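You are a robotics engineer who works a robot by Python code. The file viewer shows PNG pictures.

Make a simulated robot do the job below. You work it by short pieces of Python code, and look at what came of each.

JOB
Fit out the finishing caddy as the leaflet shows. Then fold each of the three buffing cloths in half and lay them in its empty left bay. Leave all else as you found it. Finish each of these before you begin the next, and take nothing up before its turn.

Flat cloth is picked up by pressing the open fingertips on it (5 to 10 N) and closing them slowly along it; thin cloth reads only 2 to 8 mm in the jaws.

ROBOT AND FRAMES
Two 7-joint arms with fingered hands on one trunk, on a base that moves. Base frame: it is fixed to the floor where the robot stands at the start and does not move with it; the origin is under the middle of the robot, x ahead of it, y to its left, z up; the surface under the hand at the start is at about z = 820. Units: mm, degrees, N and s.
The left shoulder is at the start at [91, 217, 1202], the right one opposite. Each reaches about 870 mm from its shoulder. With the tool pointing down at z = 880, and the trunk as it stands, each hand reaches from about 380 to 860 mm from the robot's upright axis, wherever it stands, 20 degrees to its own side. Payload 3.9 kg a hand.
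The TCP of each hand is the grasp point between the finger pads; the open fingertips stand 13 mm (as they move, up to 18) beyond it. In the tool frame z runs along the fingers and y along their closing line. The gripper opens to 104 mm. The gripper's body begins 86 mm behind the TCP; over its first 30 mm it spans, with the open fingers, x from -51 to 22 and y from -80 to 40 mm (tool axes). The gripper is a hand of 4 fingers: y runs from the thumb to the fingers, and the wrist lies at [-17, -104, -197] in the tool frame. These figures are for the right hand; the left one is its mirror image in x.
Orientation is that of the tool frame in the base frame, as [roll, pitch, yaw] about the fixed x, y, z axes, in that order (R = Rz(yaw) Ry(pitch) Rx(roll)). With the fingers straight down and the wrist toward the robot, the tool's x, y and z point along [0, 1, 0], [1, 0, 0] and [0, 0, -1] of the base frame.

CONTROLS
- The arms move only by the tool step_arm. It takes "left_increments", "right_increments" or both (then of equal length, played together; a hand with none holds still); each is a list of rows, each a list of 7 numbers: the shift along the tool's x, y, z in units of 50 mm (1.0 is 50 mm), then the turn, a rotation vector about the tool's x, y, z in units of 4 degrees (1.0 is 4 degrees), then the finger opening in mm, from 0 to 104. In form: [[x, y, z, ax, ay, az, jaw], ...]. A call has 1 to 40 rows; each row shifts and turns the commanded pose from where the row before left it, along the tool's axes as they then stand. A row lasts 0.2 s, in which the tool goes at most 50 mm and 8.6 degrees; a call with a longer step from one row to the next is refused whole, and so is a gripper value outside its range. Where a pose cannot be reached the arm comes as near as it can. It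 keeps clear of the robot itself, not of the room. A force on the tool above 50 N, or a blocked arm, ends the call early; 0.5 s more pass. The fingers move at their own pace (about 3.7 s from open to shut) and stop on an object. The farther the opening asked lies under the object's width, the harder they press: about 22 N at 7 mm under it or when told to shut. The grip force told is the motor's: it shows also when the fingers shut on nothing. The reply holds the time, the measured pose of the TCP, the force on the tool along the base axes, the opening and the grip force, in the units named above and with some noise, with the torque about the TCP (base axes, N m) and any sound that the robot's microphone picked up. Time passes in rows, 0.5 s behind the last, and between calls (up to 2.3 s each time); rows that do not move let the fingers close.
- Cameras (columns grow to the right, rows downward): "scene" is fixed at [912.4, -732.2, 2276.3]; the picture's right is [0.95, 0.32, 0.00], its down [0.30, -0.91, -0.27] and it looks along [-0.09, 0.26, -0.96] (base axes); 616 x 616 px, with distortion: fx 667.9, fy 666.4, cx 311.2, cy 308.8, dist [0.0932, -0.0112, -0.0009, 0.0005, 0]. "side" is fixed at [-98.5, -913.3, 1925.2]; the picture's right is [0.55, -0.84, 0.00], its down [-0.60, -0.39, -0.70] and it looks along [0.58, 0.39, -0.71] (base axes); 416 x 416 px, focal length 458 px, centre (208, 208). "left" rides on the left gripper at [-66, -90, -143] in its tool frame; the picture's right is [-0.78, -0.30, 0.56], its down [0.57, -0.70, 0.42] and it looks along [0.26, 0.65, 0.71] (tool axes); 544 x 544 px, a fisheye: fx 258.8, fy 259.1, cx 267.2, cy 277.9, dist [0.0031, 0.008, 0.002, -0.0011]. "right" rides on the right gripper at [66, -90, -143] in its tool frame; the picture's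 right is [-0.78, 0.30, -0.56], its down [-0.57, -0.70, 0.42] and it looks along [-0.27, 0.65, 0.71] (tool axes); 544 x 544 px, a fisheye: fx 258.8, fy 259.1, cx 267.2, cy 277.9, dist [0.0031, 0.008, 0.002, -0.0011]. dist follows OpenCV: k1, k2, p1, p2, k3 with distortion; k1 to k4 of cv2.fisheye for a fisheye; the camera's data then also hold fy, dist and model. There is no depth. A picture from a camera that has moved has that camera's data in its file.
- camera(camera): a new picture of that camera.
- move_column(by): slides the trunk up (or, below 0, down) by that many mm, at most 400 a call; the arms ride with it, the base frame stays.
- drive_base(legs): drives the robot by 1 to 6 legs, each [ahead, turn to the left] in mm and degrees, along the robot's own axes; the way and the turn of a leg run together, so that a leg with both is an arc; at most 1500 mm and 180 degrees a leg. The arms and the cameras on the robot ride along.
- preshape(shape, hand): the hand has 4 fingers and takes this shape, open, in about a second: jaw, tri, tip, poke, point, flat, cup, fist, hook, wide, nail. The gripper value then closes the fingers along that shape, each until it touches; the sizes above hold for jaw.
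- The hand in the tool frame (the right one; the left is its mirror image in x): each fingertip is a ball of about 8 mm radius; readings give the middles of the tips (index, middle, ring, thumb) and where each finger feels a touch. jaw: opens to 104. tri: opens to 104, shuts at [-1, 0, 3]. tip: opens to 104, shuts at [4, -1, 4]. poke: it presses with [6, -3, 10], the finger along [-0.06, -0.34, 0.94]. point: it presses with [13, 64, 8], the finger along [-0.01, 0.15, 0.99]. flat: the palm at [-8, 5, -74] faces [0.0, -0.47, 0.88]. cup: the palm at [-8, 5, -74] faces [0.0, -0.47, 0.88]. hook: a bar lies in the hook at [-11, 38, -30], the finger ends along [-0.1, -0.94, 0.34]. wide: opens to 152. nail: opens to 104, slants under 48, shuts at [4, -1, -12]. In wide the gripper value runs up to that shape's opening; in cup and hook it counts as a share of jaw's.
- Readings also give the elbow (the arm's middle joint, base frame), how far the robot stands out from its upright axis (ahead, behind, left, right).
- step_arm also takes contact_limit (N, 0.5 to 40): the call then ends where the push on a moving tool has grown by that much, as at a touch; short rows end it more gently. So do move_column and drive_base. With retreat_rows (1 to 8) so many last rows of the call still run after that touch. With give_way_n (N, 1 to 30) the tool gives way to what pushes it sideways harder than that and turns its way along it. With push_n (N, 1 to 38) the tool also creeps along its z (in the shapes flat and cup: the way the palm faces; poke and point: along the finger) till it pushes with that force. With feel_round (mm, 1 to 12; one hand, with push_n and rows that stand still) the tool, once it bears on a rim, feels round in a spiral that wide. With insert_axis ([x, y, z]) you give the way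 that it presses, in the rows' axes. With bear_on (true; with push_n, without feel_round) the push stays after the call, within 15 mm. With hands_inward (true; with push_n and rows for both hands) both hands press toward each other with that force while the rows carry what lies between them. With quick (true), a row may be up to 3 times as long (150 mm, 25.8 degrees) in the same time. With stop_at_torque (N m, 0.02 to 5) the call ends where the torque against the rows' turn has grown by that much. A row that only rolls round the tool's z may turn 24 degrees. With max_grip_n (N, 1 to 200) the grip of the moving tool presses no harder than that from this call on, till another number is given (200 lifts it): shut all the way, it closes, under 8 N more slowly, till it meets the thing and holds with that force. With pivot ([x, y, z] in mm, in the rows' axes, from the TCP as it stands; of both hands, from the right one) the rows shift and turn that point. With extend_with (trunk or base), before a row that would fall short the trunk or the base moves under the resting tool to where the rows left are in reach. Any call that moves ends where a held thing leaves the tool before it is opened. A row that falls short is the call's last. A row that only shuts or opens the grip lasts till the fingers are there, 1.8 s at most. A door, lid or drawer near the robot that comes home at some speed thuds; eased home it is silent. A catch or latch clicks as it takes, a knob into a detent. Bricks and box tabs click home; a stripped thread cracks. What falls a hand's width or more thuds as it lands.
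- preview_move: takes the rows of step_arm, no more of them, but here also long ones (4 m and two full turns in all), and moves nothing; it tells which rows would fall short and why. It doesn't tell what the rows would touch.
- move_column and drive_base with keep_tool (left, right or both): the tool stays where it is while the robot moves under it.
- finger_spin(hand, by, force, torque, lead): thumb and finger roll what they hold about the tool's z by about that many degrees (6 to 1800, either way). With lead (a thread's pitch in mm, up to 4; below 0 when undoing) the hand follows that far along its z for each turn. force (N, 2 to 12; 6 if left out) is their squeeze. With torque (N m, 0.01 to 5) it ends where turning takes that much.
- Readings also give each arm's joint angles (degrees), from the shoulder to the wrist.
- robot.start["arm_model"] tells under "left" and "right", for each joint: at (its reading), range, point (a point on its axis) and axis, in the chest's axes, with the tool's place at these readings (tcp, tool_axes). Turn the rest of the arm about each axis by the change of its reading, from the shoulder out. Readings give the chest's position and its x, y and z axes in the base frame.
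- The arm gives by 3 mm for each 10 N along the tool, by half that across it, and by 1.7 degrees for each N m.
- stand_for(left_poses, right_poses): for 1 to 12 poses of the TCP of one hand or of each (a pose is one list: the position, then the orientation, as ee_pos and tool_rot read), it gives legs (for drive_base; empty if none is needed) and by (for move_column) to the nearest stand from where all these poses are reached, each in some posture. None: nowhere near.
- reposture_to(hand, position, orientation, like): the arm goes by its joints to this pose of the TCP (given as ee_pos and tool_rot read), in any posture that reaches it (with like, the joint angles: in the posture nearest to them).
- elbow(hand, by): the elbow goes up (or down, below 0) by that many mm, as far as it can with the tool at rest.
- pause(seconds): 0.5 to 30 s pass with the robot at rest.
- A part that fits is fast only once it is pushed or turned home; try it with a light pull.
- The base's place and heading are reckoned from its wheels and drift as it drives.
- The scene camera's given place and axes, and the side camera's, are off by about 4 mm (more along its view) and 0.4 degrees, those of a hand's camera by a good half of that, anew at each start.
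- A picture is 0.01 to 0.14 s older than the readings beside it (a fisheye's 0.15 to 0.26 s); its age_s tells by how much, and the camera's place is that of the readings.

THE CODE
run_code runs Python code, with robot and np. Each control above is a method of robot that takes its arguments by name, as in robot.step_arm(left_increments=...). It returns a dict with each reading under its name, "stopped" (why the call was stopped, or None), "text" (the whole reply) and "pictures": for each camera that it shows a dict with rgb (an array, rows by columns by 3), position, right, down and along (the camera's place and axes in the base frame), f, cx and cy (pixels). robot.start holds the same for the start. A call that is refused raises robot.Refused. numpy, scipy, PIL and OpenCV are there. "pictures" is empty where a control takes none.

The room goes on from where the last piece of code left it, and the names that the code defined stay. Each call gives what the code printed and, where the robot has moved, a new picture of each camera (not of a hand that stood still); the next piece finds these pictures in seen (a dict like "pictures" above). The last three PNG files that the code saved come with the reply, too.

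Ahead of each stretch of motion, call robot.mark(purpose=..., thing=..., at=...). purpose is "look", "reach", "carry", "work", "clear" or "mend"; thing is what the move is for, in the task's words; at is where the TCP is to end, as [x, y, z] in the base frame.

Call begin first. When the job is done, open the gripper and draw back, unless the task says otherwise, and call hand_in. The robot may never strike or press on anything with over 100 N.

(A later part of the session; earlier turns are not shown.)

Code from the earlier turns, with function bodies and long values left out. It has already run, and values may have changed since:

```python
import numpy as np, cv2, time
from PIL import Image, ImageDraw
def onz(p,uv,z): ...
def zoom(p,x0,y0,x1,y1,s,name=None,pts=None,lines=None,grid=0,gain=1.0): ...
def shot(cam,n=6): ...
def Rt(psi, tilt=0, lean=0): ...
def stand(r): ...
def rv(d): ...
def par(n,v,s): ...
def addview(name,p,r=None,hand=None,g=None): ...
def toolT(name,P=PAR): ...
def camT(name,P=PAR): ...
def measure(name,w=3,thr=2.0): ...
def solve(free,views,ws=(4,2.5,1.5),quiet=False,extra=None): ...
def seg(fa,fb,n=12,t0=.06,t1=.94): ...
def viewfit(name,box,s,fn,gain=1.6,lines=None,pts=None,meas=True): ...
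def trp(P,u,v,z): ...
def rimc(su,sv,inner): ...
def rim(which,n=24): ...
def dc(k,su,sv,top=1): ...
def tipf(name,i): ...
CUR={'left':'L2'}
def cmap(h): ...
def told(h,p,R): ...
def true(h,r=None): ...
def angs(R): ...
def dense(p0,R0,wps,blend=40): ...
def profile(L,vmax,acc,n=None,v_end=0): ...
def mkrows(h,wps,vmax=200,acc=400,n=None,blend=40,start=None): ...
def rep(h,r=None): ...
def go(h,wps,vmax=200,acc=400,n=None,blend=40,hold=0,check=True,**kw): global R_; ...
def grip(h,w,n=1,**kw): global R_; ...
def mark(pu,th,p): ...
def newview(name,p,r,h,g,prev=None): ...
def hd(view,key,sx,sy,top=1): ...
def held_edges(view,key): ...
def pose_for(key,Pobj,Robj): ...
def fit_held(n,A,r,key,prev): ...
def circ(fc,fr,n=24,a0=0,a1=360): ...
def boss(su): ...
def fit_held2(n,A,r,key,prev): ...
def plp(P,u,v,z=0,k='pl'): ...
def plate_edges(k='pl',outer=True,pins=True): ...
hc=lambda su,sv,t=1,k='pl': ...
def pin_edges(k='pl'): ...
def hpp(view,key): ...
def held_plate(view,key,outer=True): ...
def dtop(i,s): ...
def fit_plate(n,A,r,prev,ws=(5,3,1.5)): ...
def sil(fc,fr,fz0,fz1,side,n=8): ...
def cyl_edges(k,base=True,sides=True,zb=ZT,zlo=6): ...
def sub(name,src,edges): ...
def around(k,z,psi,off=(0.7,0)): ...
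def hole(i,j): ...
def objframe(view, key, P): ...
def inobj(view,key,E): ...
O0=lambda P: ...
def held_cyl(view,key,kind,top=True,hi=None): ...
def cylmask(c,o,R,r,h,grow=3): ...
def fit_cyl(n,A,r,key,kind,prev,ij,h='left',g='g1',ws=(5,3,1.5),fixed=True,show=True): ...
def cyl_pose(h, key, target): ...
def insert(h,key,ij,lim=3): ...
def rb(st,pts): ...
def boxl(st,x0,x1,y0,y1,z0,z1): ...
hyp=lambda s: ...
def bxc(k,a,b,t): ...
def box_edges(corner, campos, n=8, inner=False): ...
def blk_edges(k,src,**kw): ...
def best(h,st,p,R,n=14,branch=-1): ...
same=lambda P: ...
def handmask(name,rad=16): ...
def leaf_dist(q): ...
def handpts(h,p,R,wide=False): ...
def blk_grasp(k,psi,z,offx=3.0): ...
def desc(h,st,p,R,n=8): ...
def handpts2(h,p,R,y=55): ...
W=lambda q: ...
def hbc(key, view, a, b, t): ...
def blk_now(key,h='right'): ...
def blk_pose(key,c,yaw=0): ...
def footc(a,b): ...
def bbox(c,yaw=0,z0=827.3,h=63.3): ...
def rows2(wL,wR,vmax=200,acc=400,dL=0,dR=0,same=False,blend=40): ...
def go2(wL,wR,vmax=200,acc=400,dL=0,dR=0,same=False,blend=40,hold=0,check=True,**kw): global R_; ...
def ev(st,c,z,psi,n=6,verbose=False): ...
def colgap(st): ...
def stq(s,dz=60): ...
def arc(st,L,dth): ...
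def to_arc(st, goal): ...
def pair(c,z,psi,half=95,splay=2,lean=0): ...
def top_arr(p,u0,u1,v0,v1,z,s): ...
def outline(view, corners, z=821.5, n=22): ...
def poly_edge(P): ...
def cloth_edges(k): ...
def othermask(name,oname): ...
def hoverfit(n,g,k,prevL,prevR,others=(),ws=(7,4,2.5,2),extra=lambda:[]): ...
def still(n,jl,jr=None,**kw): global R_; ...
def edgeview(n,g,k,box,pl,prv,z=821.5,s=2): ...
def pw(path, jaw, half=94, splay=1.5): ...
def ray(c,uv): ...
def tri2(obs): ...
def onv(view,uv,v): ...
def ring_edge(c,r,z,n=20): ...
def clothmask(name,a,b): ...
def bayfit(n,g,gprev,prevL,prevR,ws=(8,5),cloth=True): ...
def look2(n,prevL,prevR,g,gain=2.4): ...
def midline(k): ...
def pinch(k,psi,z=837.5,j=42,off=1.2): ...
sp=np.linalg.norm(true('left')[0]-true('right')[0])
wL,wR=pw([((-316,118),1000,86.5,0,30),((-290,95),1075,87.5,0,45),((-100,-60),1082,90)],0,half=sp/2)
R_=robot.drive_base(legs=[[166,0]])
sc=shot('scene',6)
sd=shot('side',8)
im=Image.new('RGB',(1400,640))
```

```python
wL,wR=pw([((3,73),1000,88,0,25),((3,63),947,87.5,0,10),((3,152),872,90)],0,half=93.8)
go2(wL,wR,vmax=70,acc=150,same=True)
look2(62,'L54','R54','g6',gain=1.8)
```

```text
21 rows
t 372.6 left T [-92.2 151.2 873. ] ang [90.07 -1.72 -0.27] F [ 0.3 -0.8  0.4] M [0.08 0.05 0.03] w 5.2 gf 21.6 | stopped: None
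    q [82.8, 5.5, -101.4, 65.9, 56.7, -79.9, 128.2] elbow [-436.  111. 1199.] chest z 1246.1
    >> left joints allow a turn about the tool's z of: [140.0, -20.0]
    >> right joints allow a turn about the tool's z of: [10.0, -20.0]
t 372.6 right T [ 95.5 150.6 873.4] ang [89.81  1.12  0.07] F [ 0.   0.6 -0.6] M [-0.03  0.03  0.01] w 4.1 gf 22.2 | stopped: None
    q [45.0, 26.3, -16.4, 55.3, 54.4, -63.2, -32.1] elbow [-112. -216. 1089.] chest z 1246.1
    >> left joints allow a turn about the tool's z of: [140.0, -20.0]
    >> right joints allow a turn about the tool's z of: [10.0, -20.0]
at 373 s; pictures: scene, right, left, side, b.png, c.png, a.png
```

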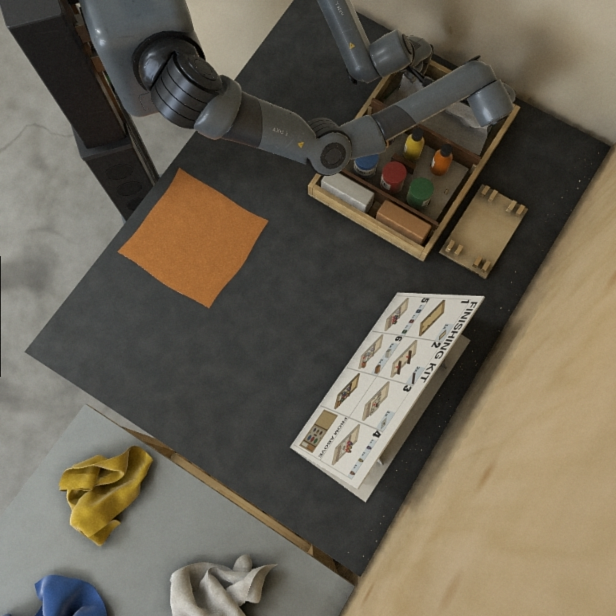

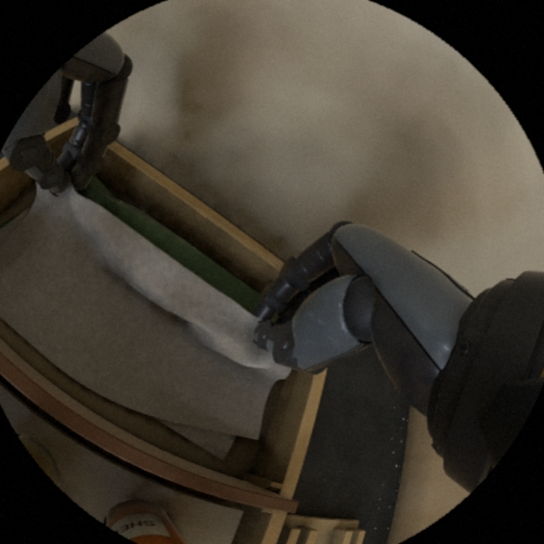

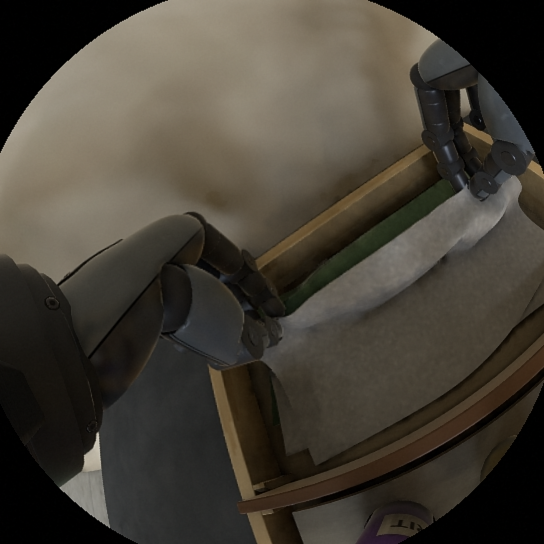

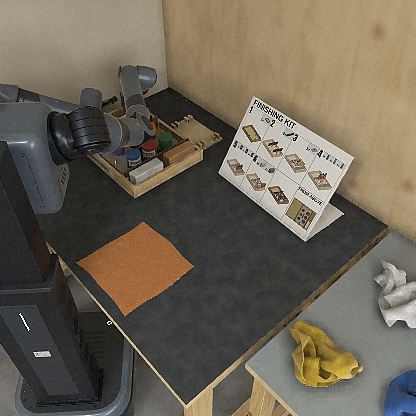

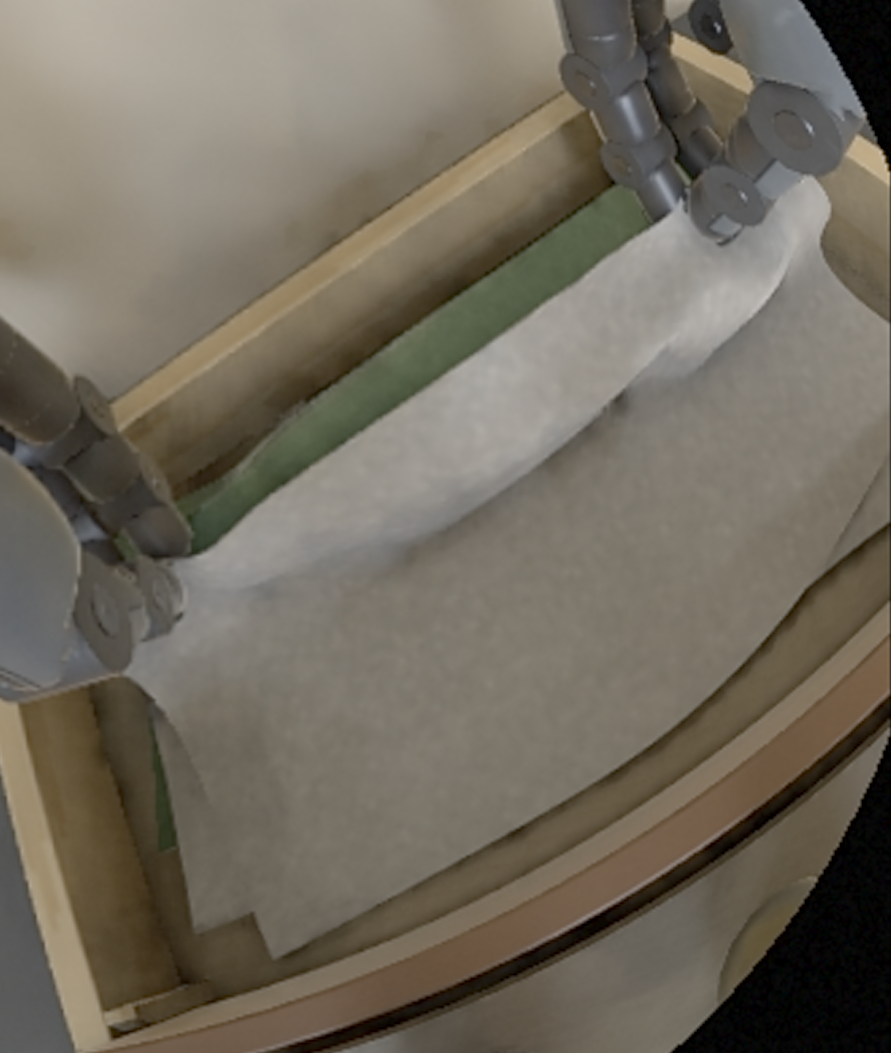

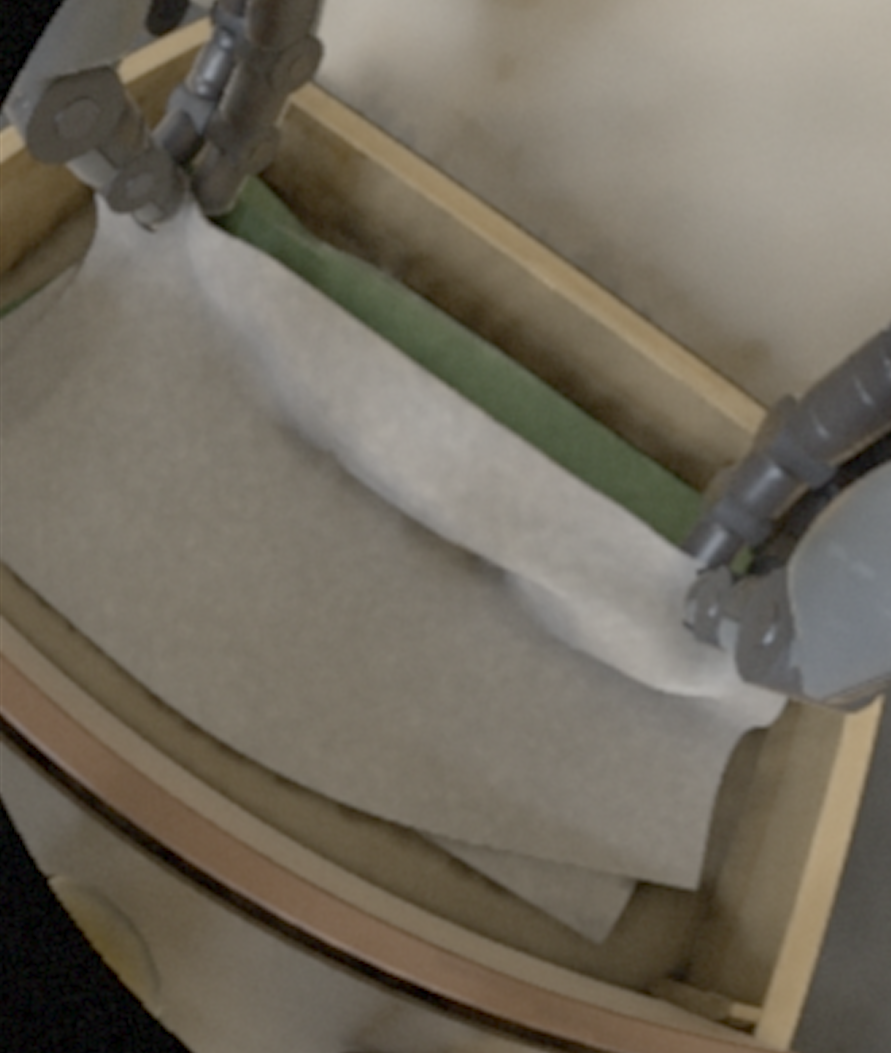

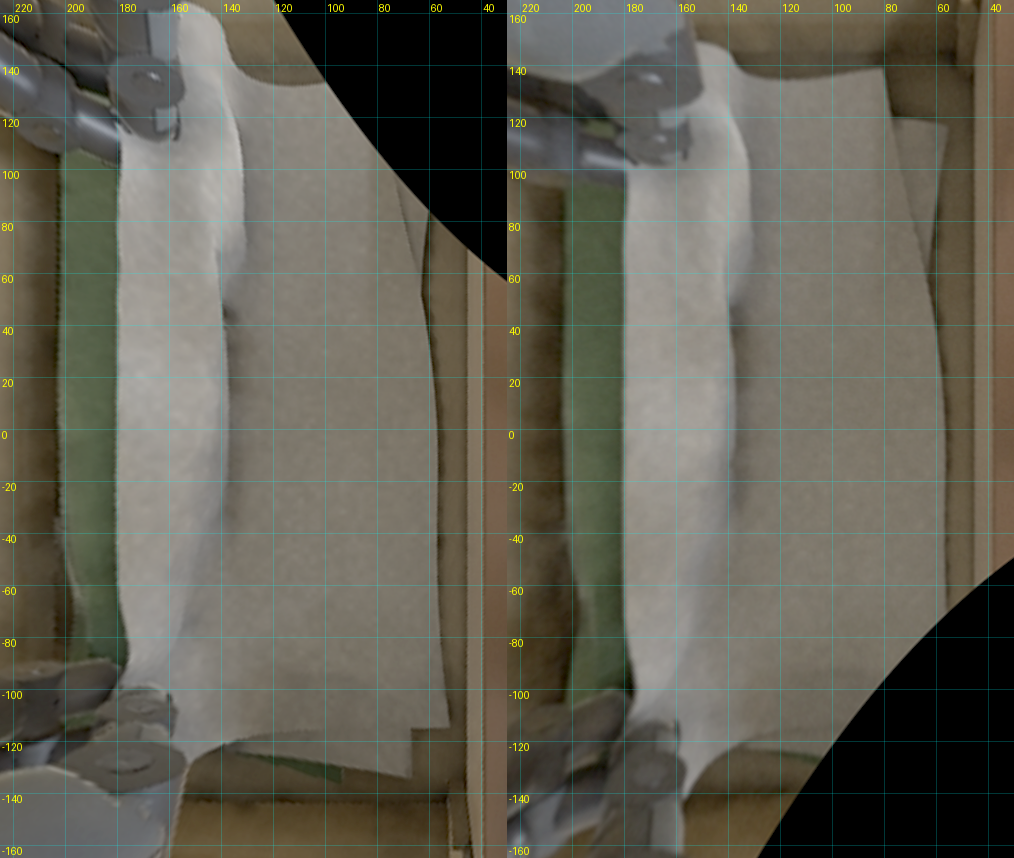

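```python
wL,wR=pw([((2,164),880,91)],0,half=94.3)
go2(wL,wR,vmax=35,acc=150,same=True)
look2(63,'L54','R54','g6',gain=1.8)
```

```text
4 rows
t 374.0 left T [-91.6 162.2 880. ] ang [91.07 -1.21  0.02] F [ 0.2 -1.1  0.2] M [0.11 0.02 0.02] w 5.2 gf 21.9 | stopped: None
    q [83.2, 5.8, -100.5, 64.5, 57.7, -80.3, 126.5] elbow [-437.  112. 1202.] chest z 1246.1
    >> left joints allow a turn about the tool's z of: [140.0, -20.0]
    >> right joints allow a turn about the tool's z of: [20.0, -10.0]
t 374.0 right T [ 96.9 165.3 880.1] ang [91.01  1.72 -0.04] F [ 0.   0.3 -0.4] M [-0.01  0.04  0.01] w 4.1 gf 22.0 | stopped: None
    q [49.7, 25.1, -16.8, 48.6, 56.3, -62.9, -35.1] elbow [-112. -196. 1106.] chest z 1246.1
    >> left joints allow a turn about the tool's z of: [140.0, -20.0]
    >> right joints allow a turn about the tool's z of: [20.0, -10.0]
at 374 s; pictures: scene, right, left, side, b.png, c.png, a.png
```

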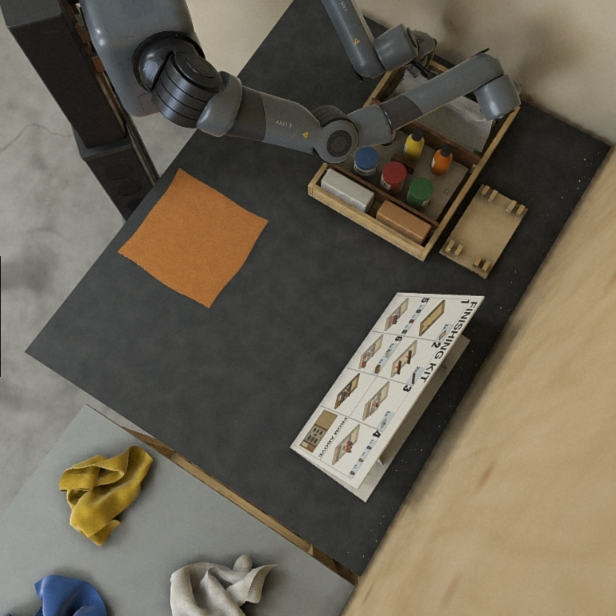

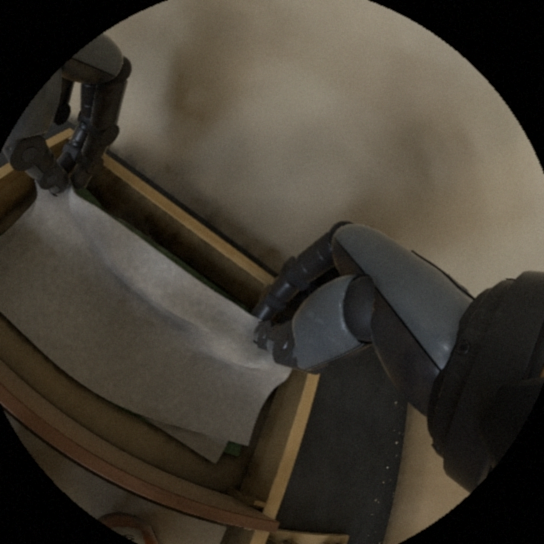

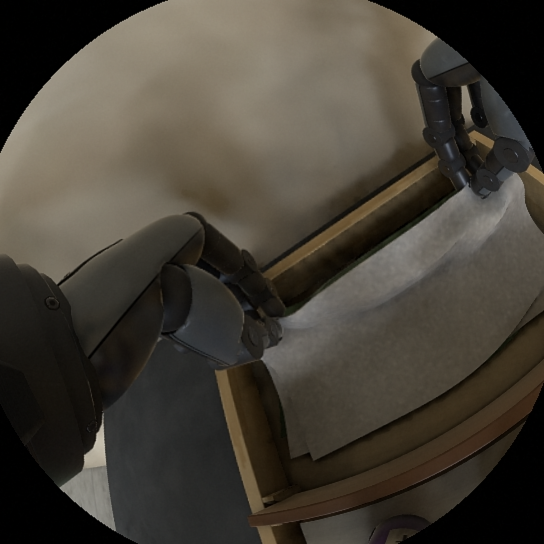

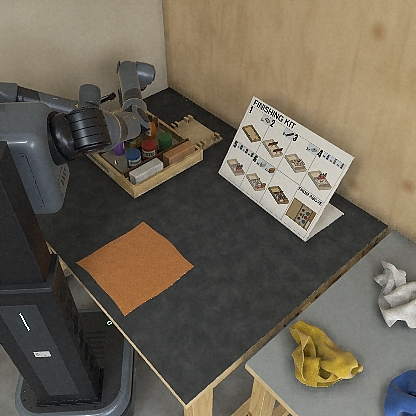

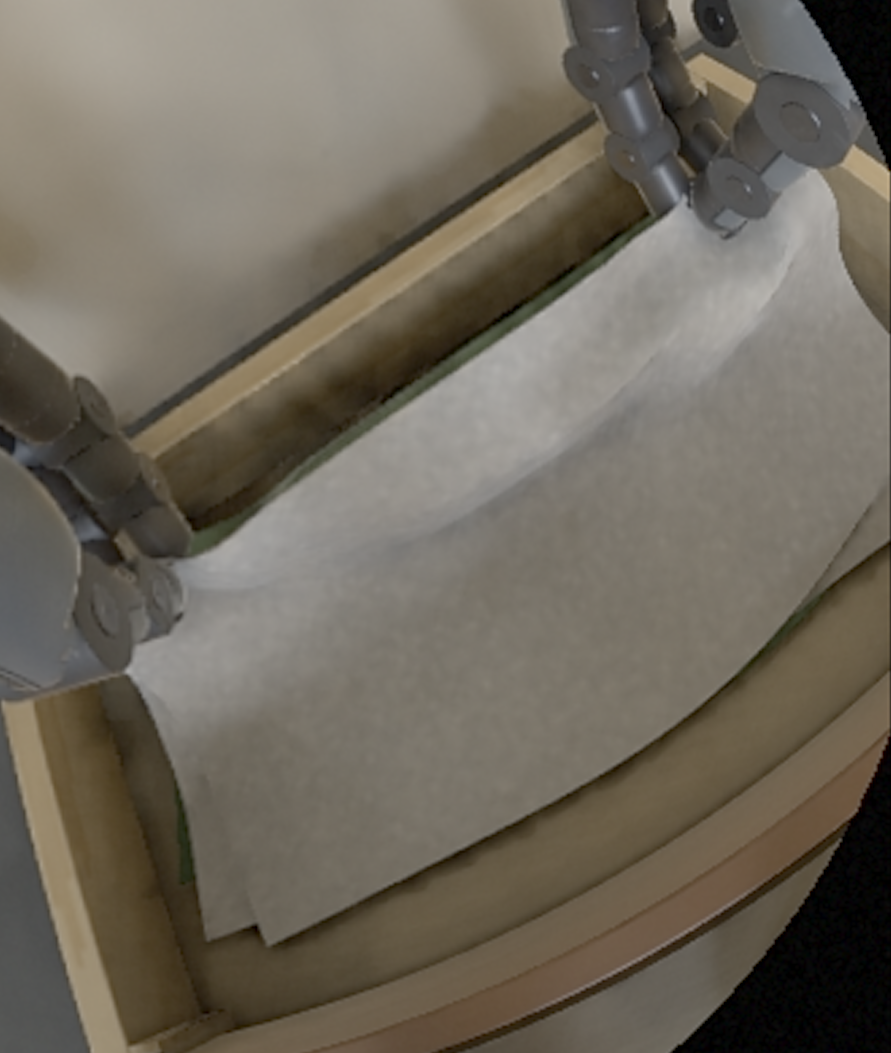

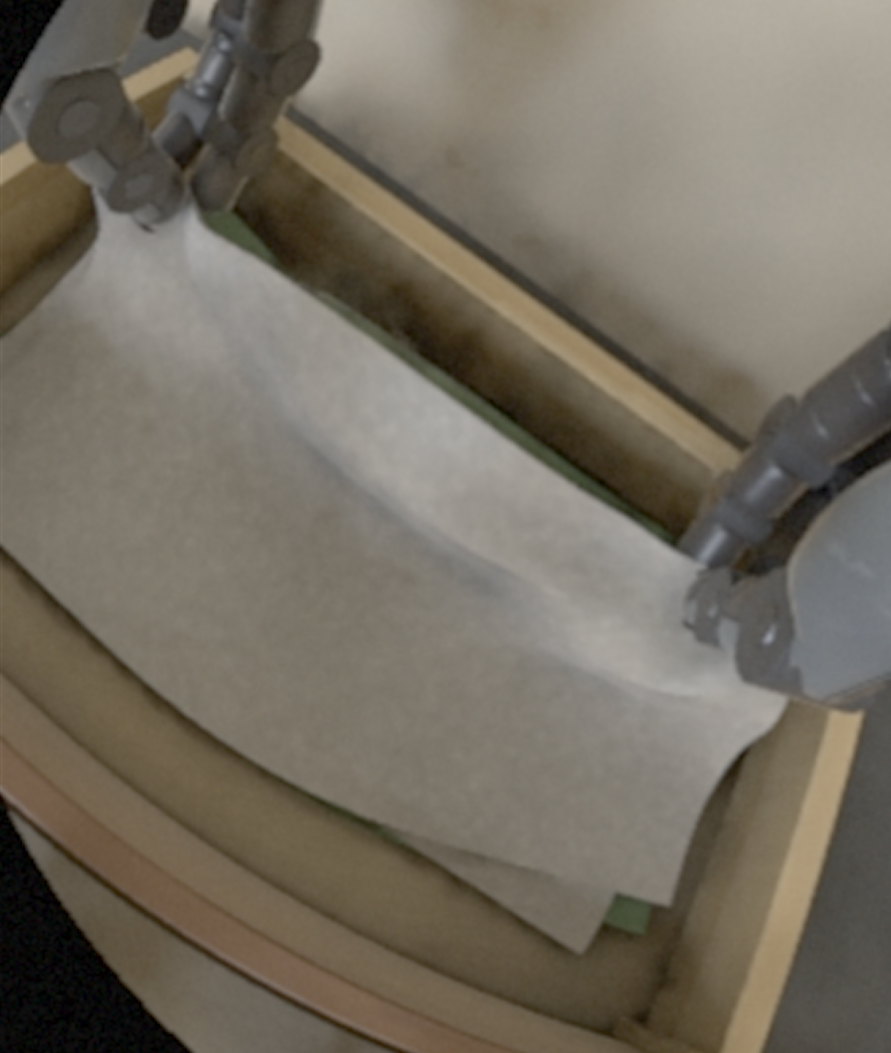

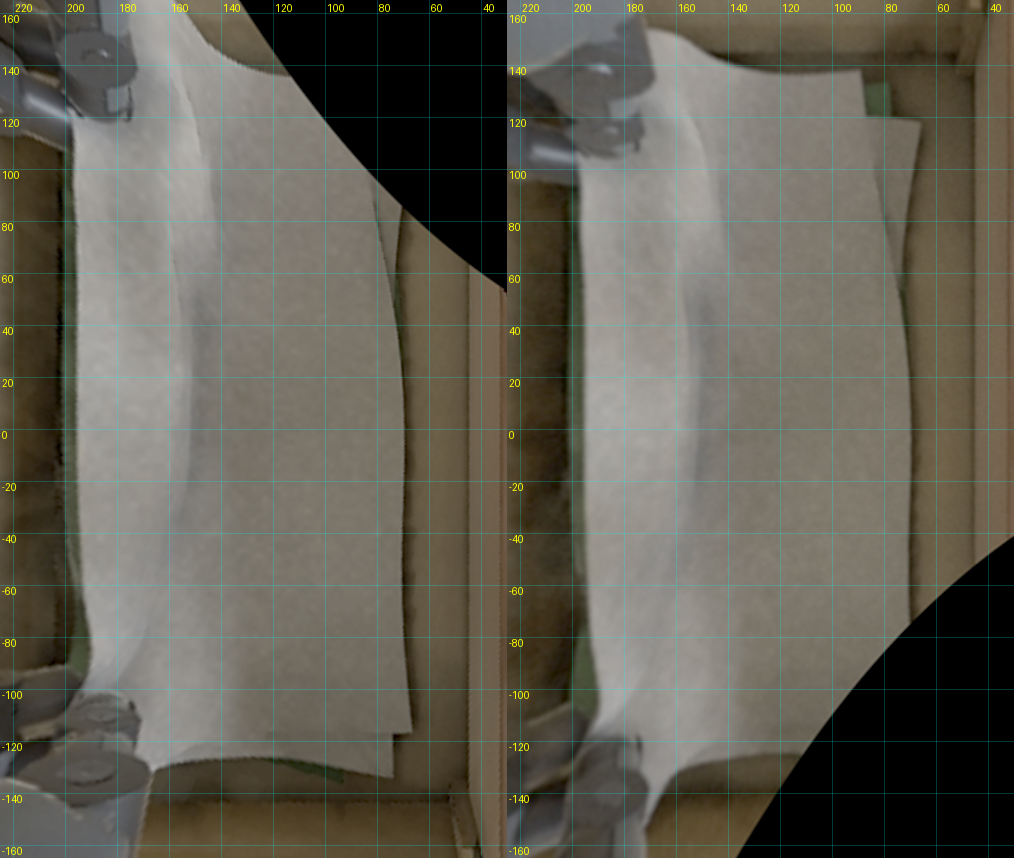

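```python
mark('mend','white cloth',(-92,66,960))
wL,wR=pw([((3,95),940,88,0,20),((3,60),962,86.5)],0,half=94.3)
go2(wL,wR,vmax=70,acc=150,same=True)
robot.camera(camera='side')
look2(64,'L54','R54','g6',gain=2.2)
```

```text
13 rows
t 377.0 left T [-91.4  65.6 962.8] ang [86.27 -1.63  0.25] F [ 1.3 -0.9  0.1] M [0.09 0.04 0.02] w 5.2 gf 22.1 | stopped: None
    q [91.8, 7.6, -93.9, 82.0, 61.8, -91.1, 132.1] elbow [-429.  113. 1250.] chest z 1245.9
    >> left joints allow a turn about the tool's z of: [100.0, -40.0]
    >> right joints allow a turn about the tool's z of: [10.0, -60.0]
t 377.0 right T [ 97.5  53.9 961.9] ang [86.61  1.82 -0.1 ] F [-0.8  0.8 -0.6] M [-0.06  0.06  0.03] w 4.1 gf 21.9 | stopped: None
    q [30.1, 37.5, -5.9, 87.1, 56.1, -78.3, -20.7] elbow [ -98. -311. 1067.] chest z 1245.9
    >> left joints allow a turn about the tool's z of: [100.0, -40.0]
    >> right joints allow a turn about the tool's z of: [10.0, -60.0]
at 378 s; pictures: scene, right, left, side, b.png, c.png, a.png
```

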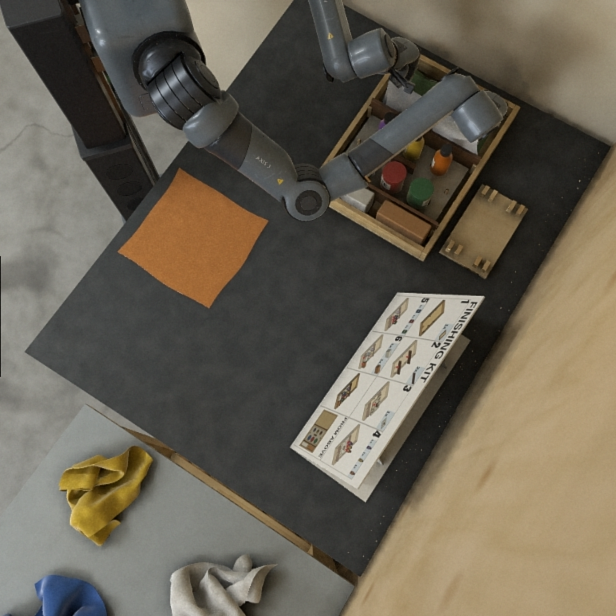

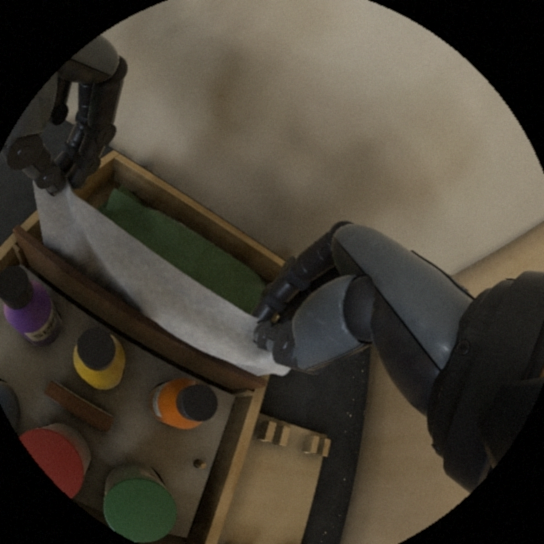

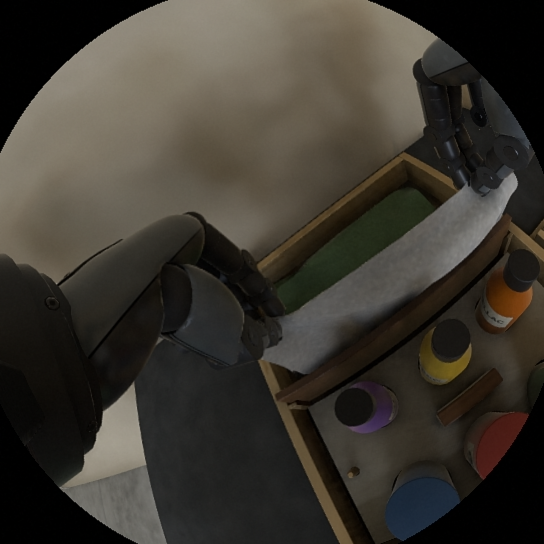

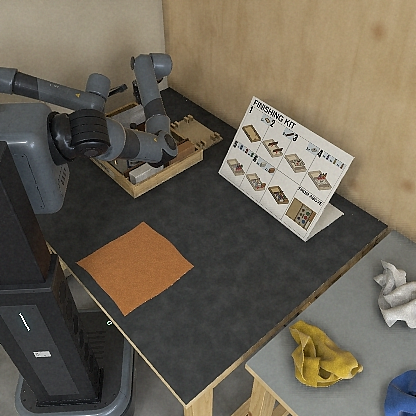

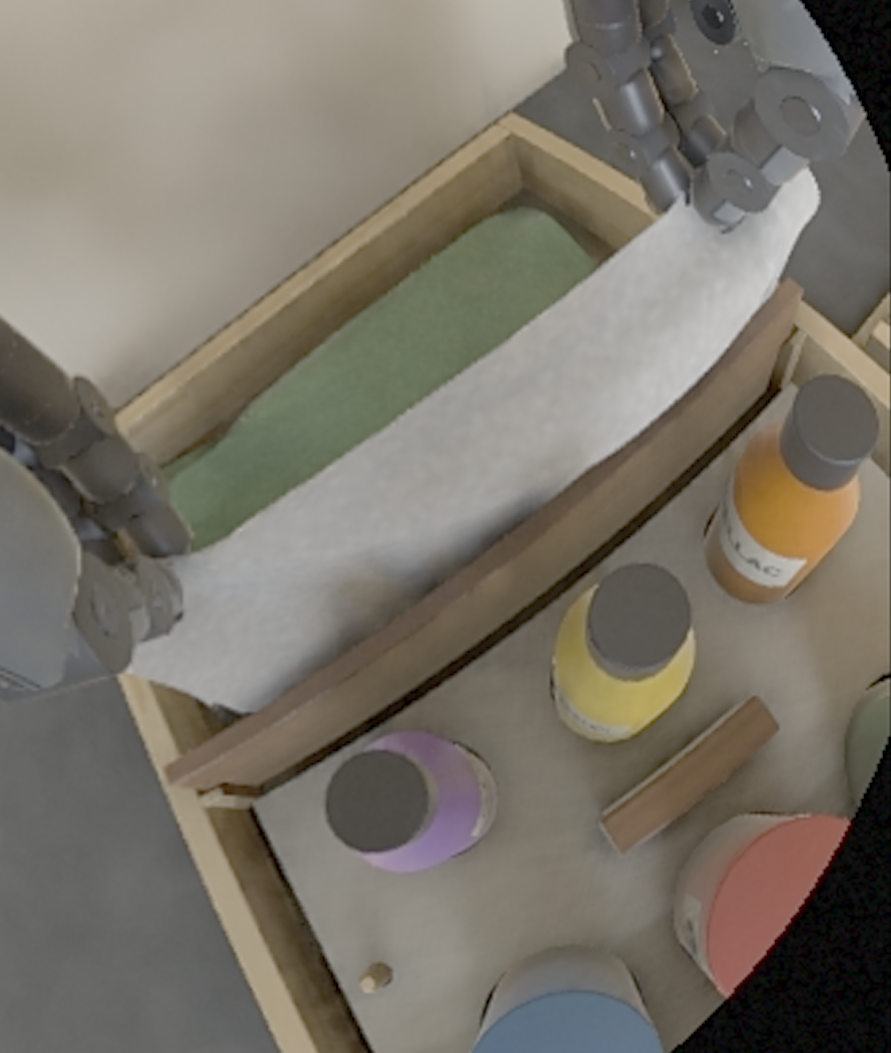

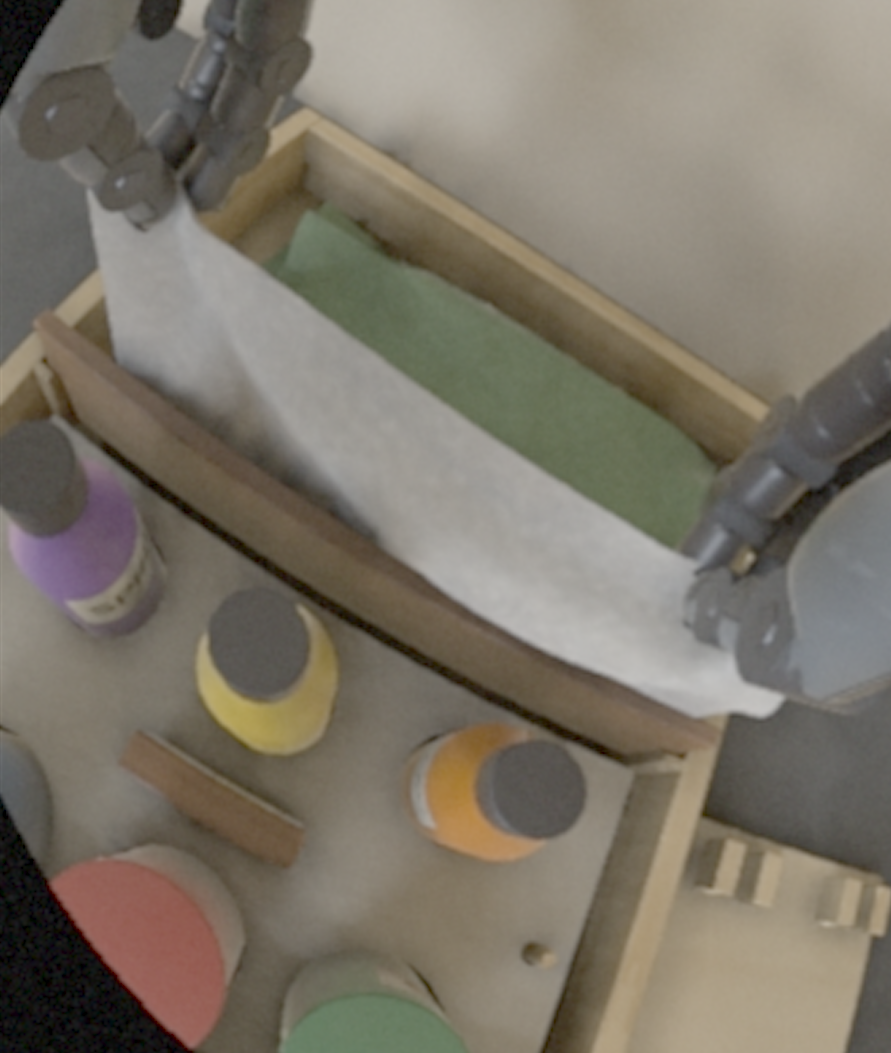

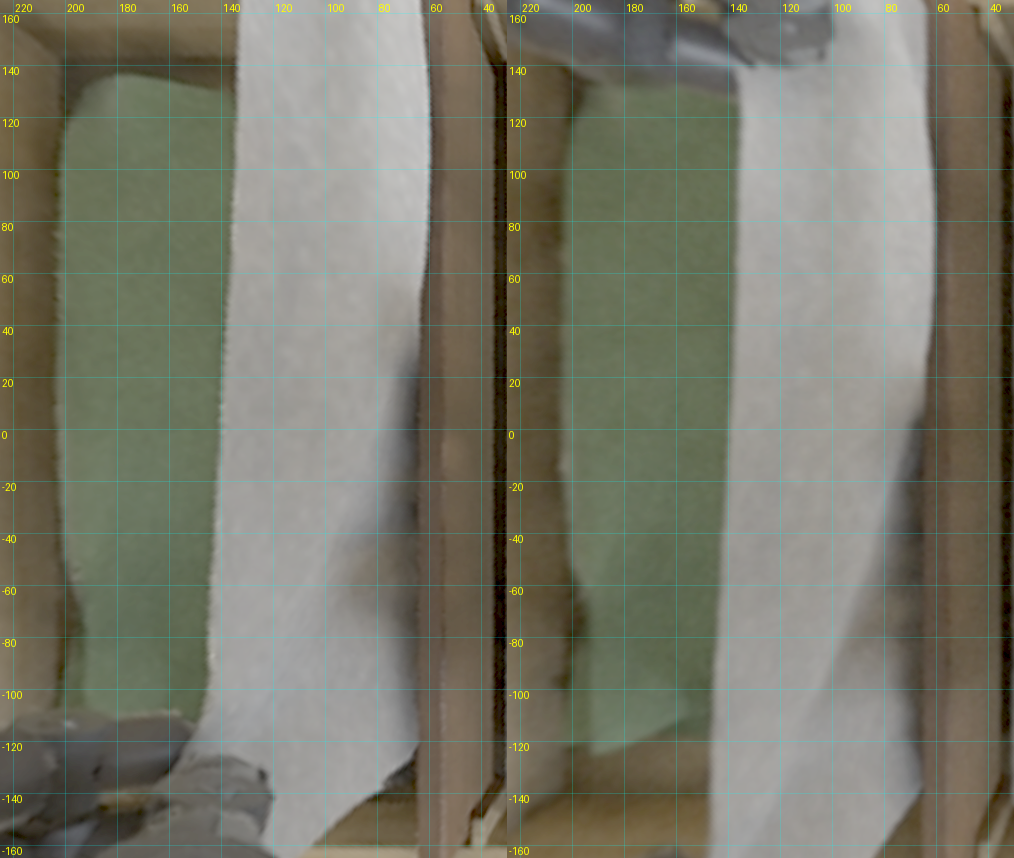

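```python
mark('carry','white cloth',(-92,162,880))
wL,wR=pw([((3,68),950,87,0,8),((2,112),936,89.5,0,22),((2,162),880,90.5)],0,half=94.0)
go2(wL,wR,vmax=55,acc=150,same=True)
look2(65,'L54','R54','g6',gain=1.8)
```

```text
15 rows
t 381.0 left T [-92.5 161.4 879.4] ang [90.37 -1.42 -0.07] F [ 0.1 -1.1  0.2] M [0.11 0.01 0.01] w 5.2 gf 21.8 | stopped: None
    q [83.7, 6.4, -101.2, 65.8, 57.9, -79.6, 127.0] elbow [-438.  115. 1204.] chest z 1245.5
    >> left joints allow a turn about the tool's z of: [140.0, -20.0]
    >> right joints allow a turn about the tool's z of: [10.0, -10.0]
t 381.0 right T [ 96.  163.6 879.5] ang [90.31  1.32  0.06] F [-0.2  0.  -0.2] M [ 0.   -0.01 -0.01] w 4.1 gf 21.8 | stopped: None
    q [48.4, 25.4, -17.0, 51.1, 55.1, -62.9, -33.3] elbow [-113. -202. 1100.] chest z 1245.5
    >> left joints allow a turn about the tool's z of: [140.0, -20.0]
    >> right joints allow a turn about the tool's z of: [10.0, -10.0]
at 381 s; pictures: scene, right, left, side, b.png, c.png, a.png
```

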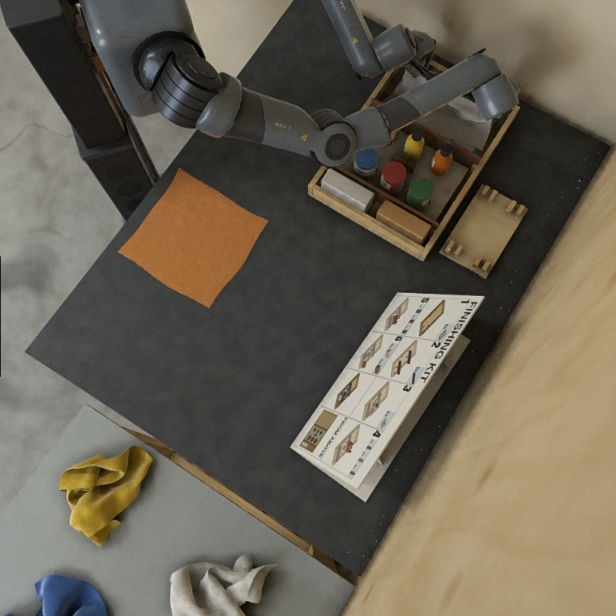

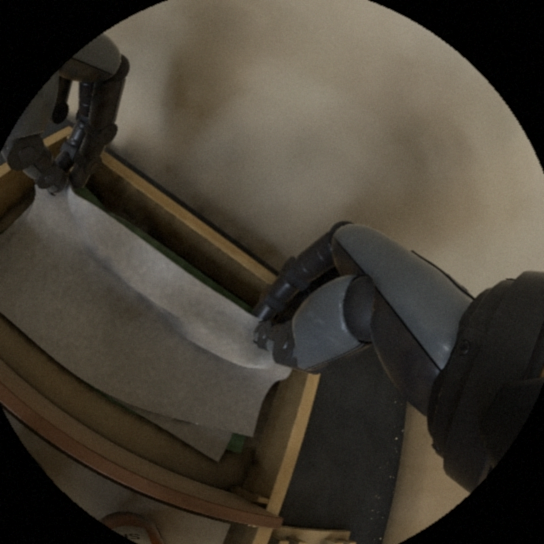

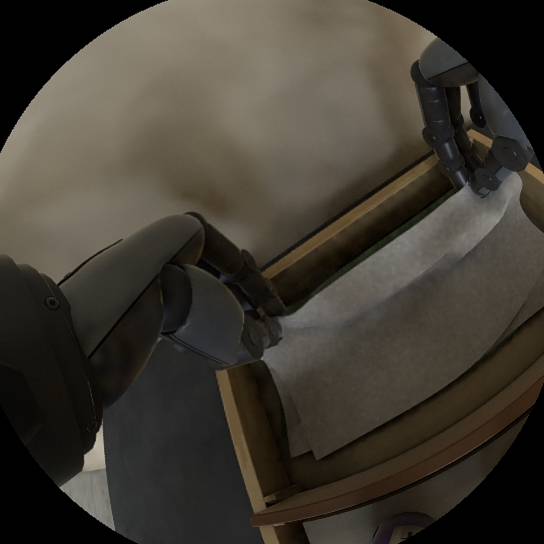

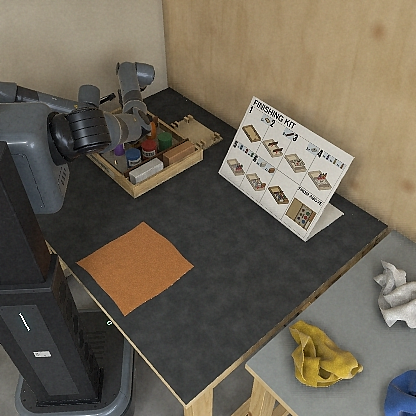

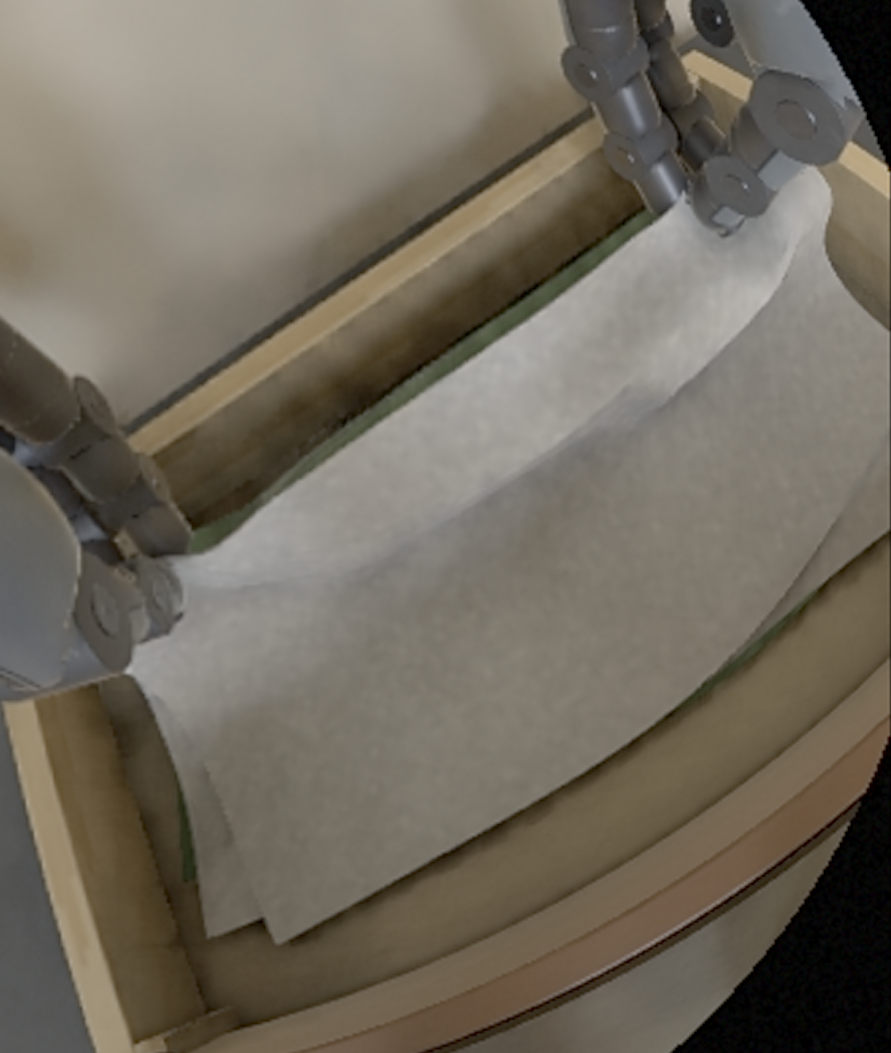

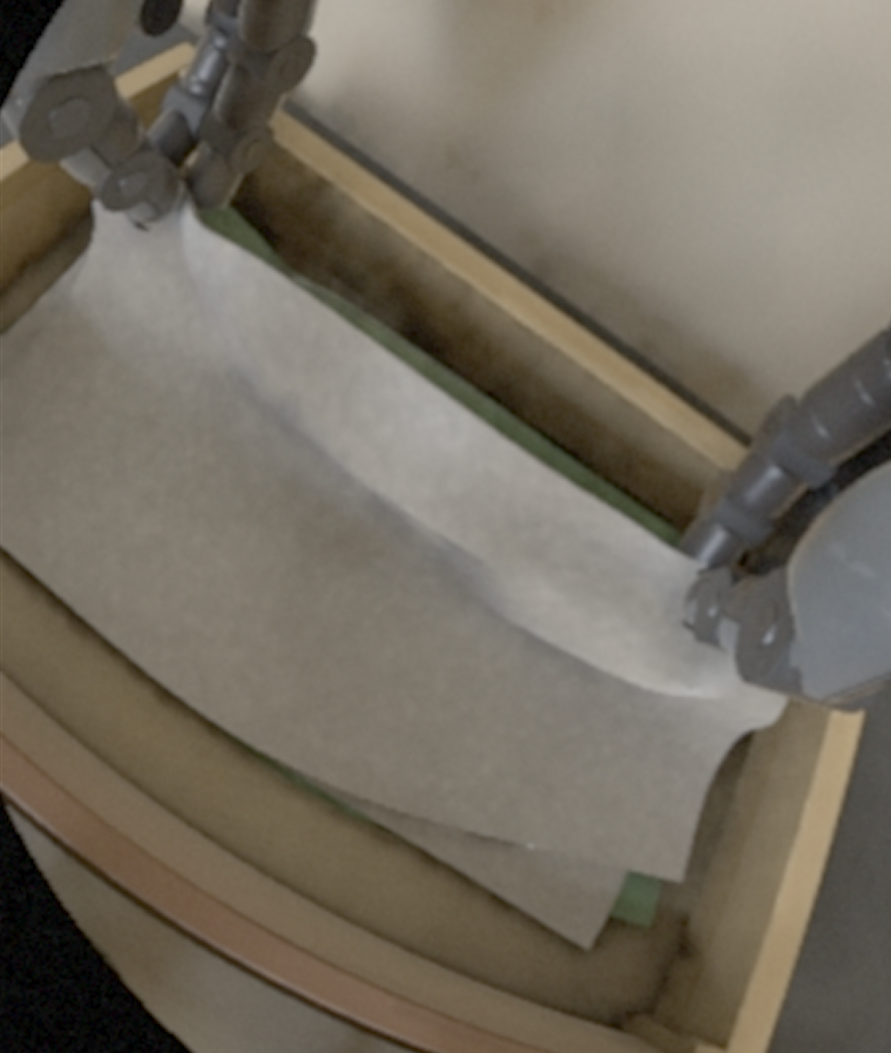

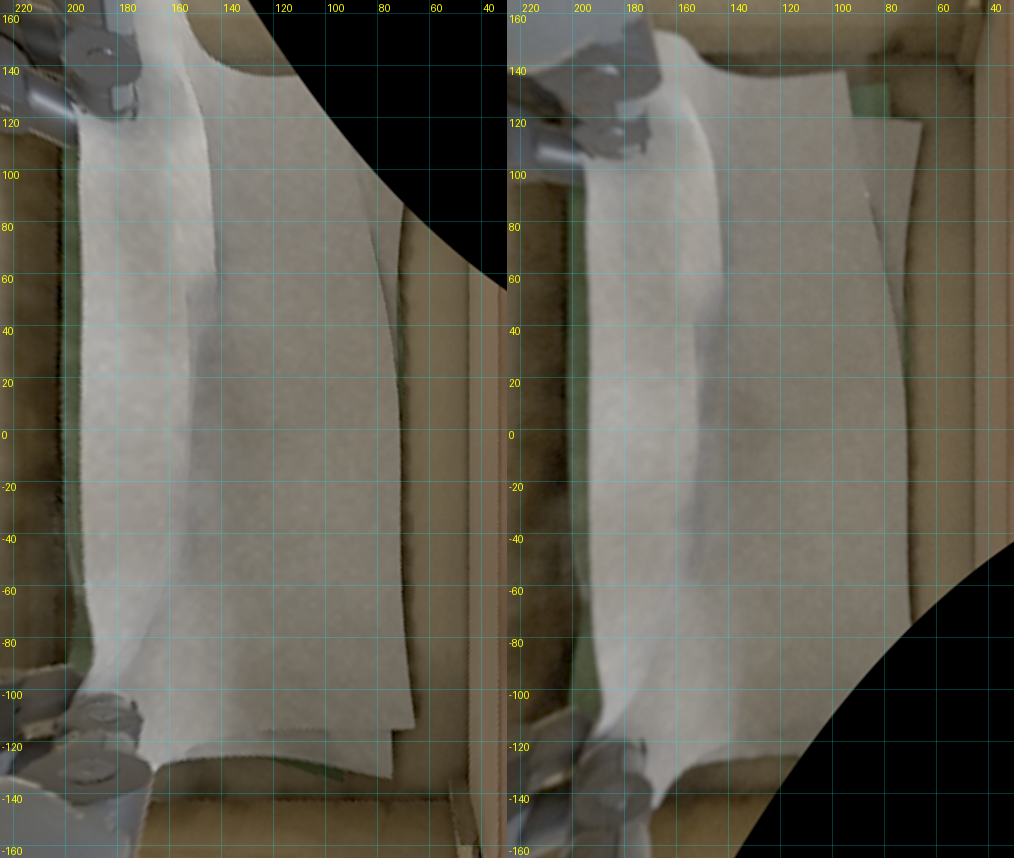

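```python
def pw2(path,jaw,half=94,splay=1.5):
    # path entries: centre, z, heading of the pair, extra yaw (left, right), lean (left, right), blend
    wL,wR=[],[]
    for c,z,psi,yw,ln,bl in path:
        (a,_),(b,_)=pair(c,z,psi,half,splay)
        wL.append((a,Rt(psi+yw[0],-splay,ln[0]),jaw,bl)); wR.append((b,Rt(psi+yw[1],splay,ln[1]),jaw,bl))
    return wL,wR
mark('mend','white cloth',(-92,85,975))
wL,wR=pw2([((2,115),935,90,(-6,-10),(0,-6),25),((2,88),975,90,(-12,-20),(0,-12),0)],0,half=93,splay=3)
go2(wL,wR,vmax=70,acc=150,same=True)
def hang(n,g='g6'):
    robot.camera(camera='side'); sc=shot('scene',6); sd=shot('side',8); pl_=shot('left',4); pr=shot('right',4)
    addview('sc%d'%n,sc,g='scene'); addview('sd%d'%n,sd,g='side'); newview('L%d'%n,pl_,R_,'left',g,'L54'); newview('R%d'%n,pr,R_,'right',g,'R54')
    zoom(camT('L%d'%n),244,120,544,440,3.2,'a.png',gain=2,grid=20); zoom(camT('R%d'%n),0,140,320,460,3.2,'b.png',gain=2.2,grid=20)
    zoom(camT('sc%d'%n),370,50,520,170,6,'c.png',gain=1.6,grid=10)
hang(66)
```

```text
13 rows
t 384.1 left T [-90.5  88.  975.7] ang [78.48 -3.15 -0.2 ] F [ 1.2 -0.7  0.2] M [0.1  0.07 0.04] w 5.2 gf 22.3 | stopped: None
    q [92.1, 14.1, -94.4, 87.6, 57.7, -85.7, 126.3] elbow [-448.  136. 1261.] chest z 1246.1
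    >> left joints allow a turn about the tool's z of: [90.0, -10.0]
    >> right joints allow a turn about the tool's z of: [0.0, -90.0]
t 384.1 right T [ 95.8  87.3 975.5] ang [ 70.4    2.8  -11.86] F [-0.1 -0.3 -0.8] M [0.12 0.09 0.08] w 4.1 gf 22.1 | stopped: None
    q [24.1, 31.6, -4.6, 95.0, 41.1, -65.7, -3.3] elbow [-127. -316. 1035.] chest z 1246.1
    >> left joints allow a turn about the tool's z of: [90.0, -10.0]
    >> right joints allow a turn about the tool's z of: [0.0, -90.0]
at 386 s; pictures: scene, right, left, side, a.png, b.png, c.png
```

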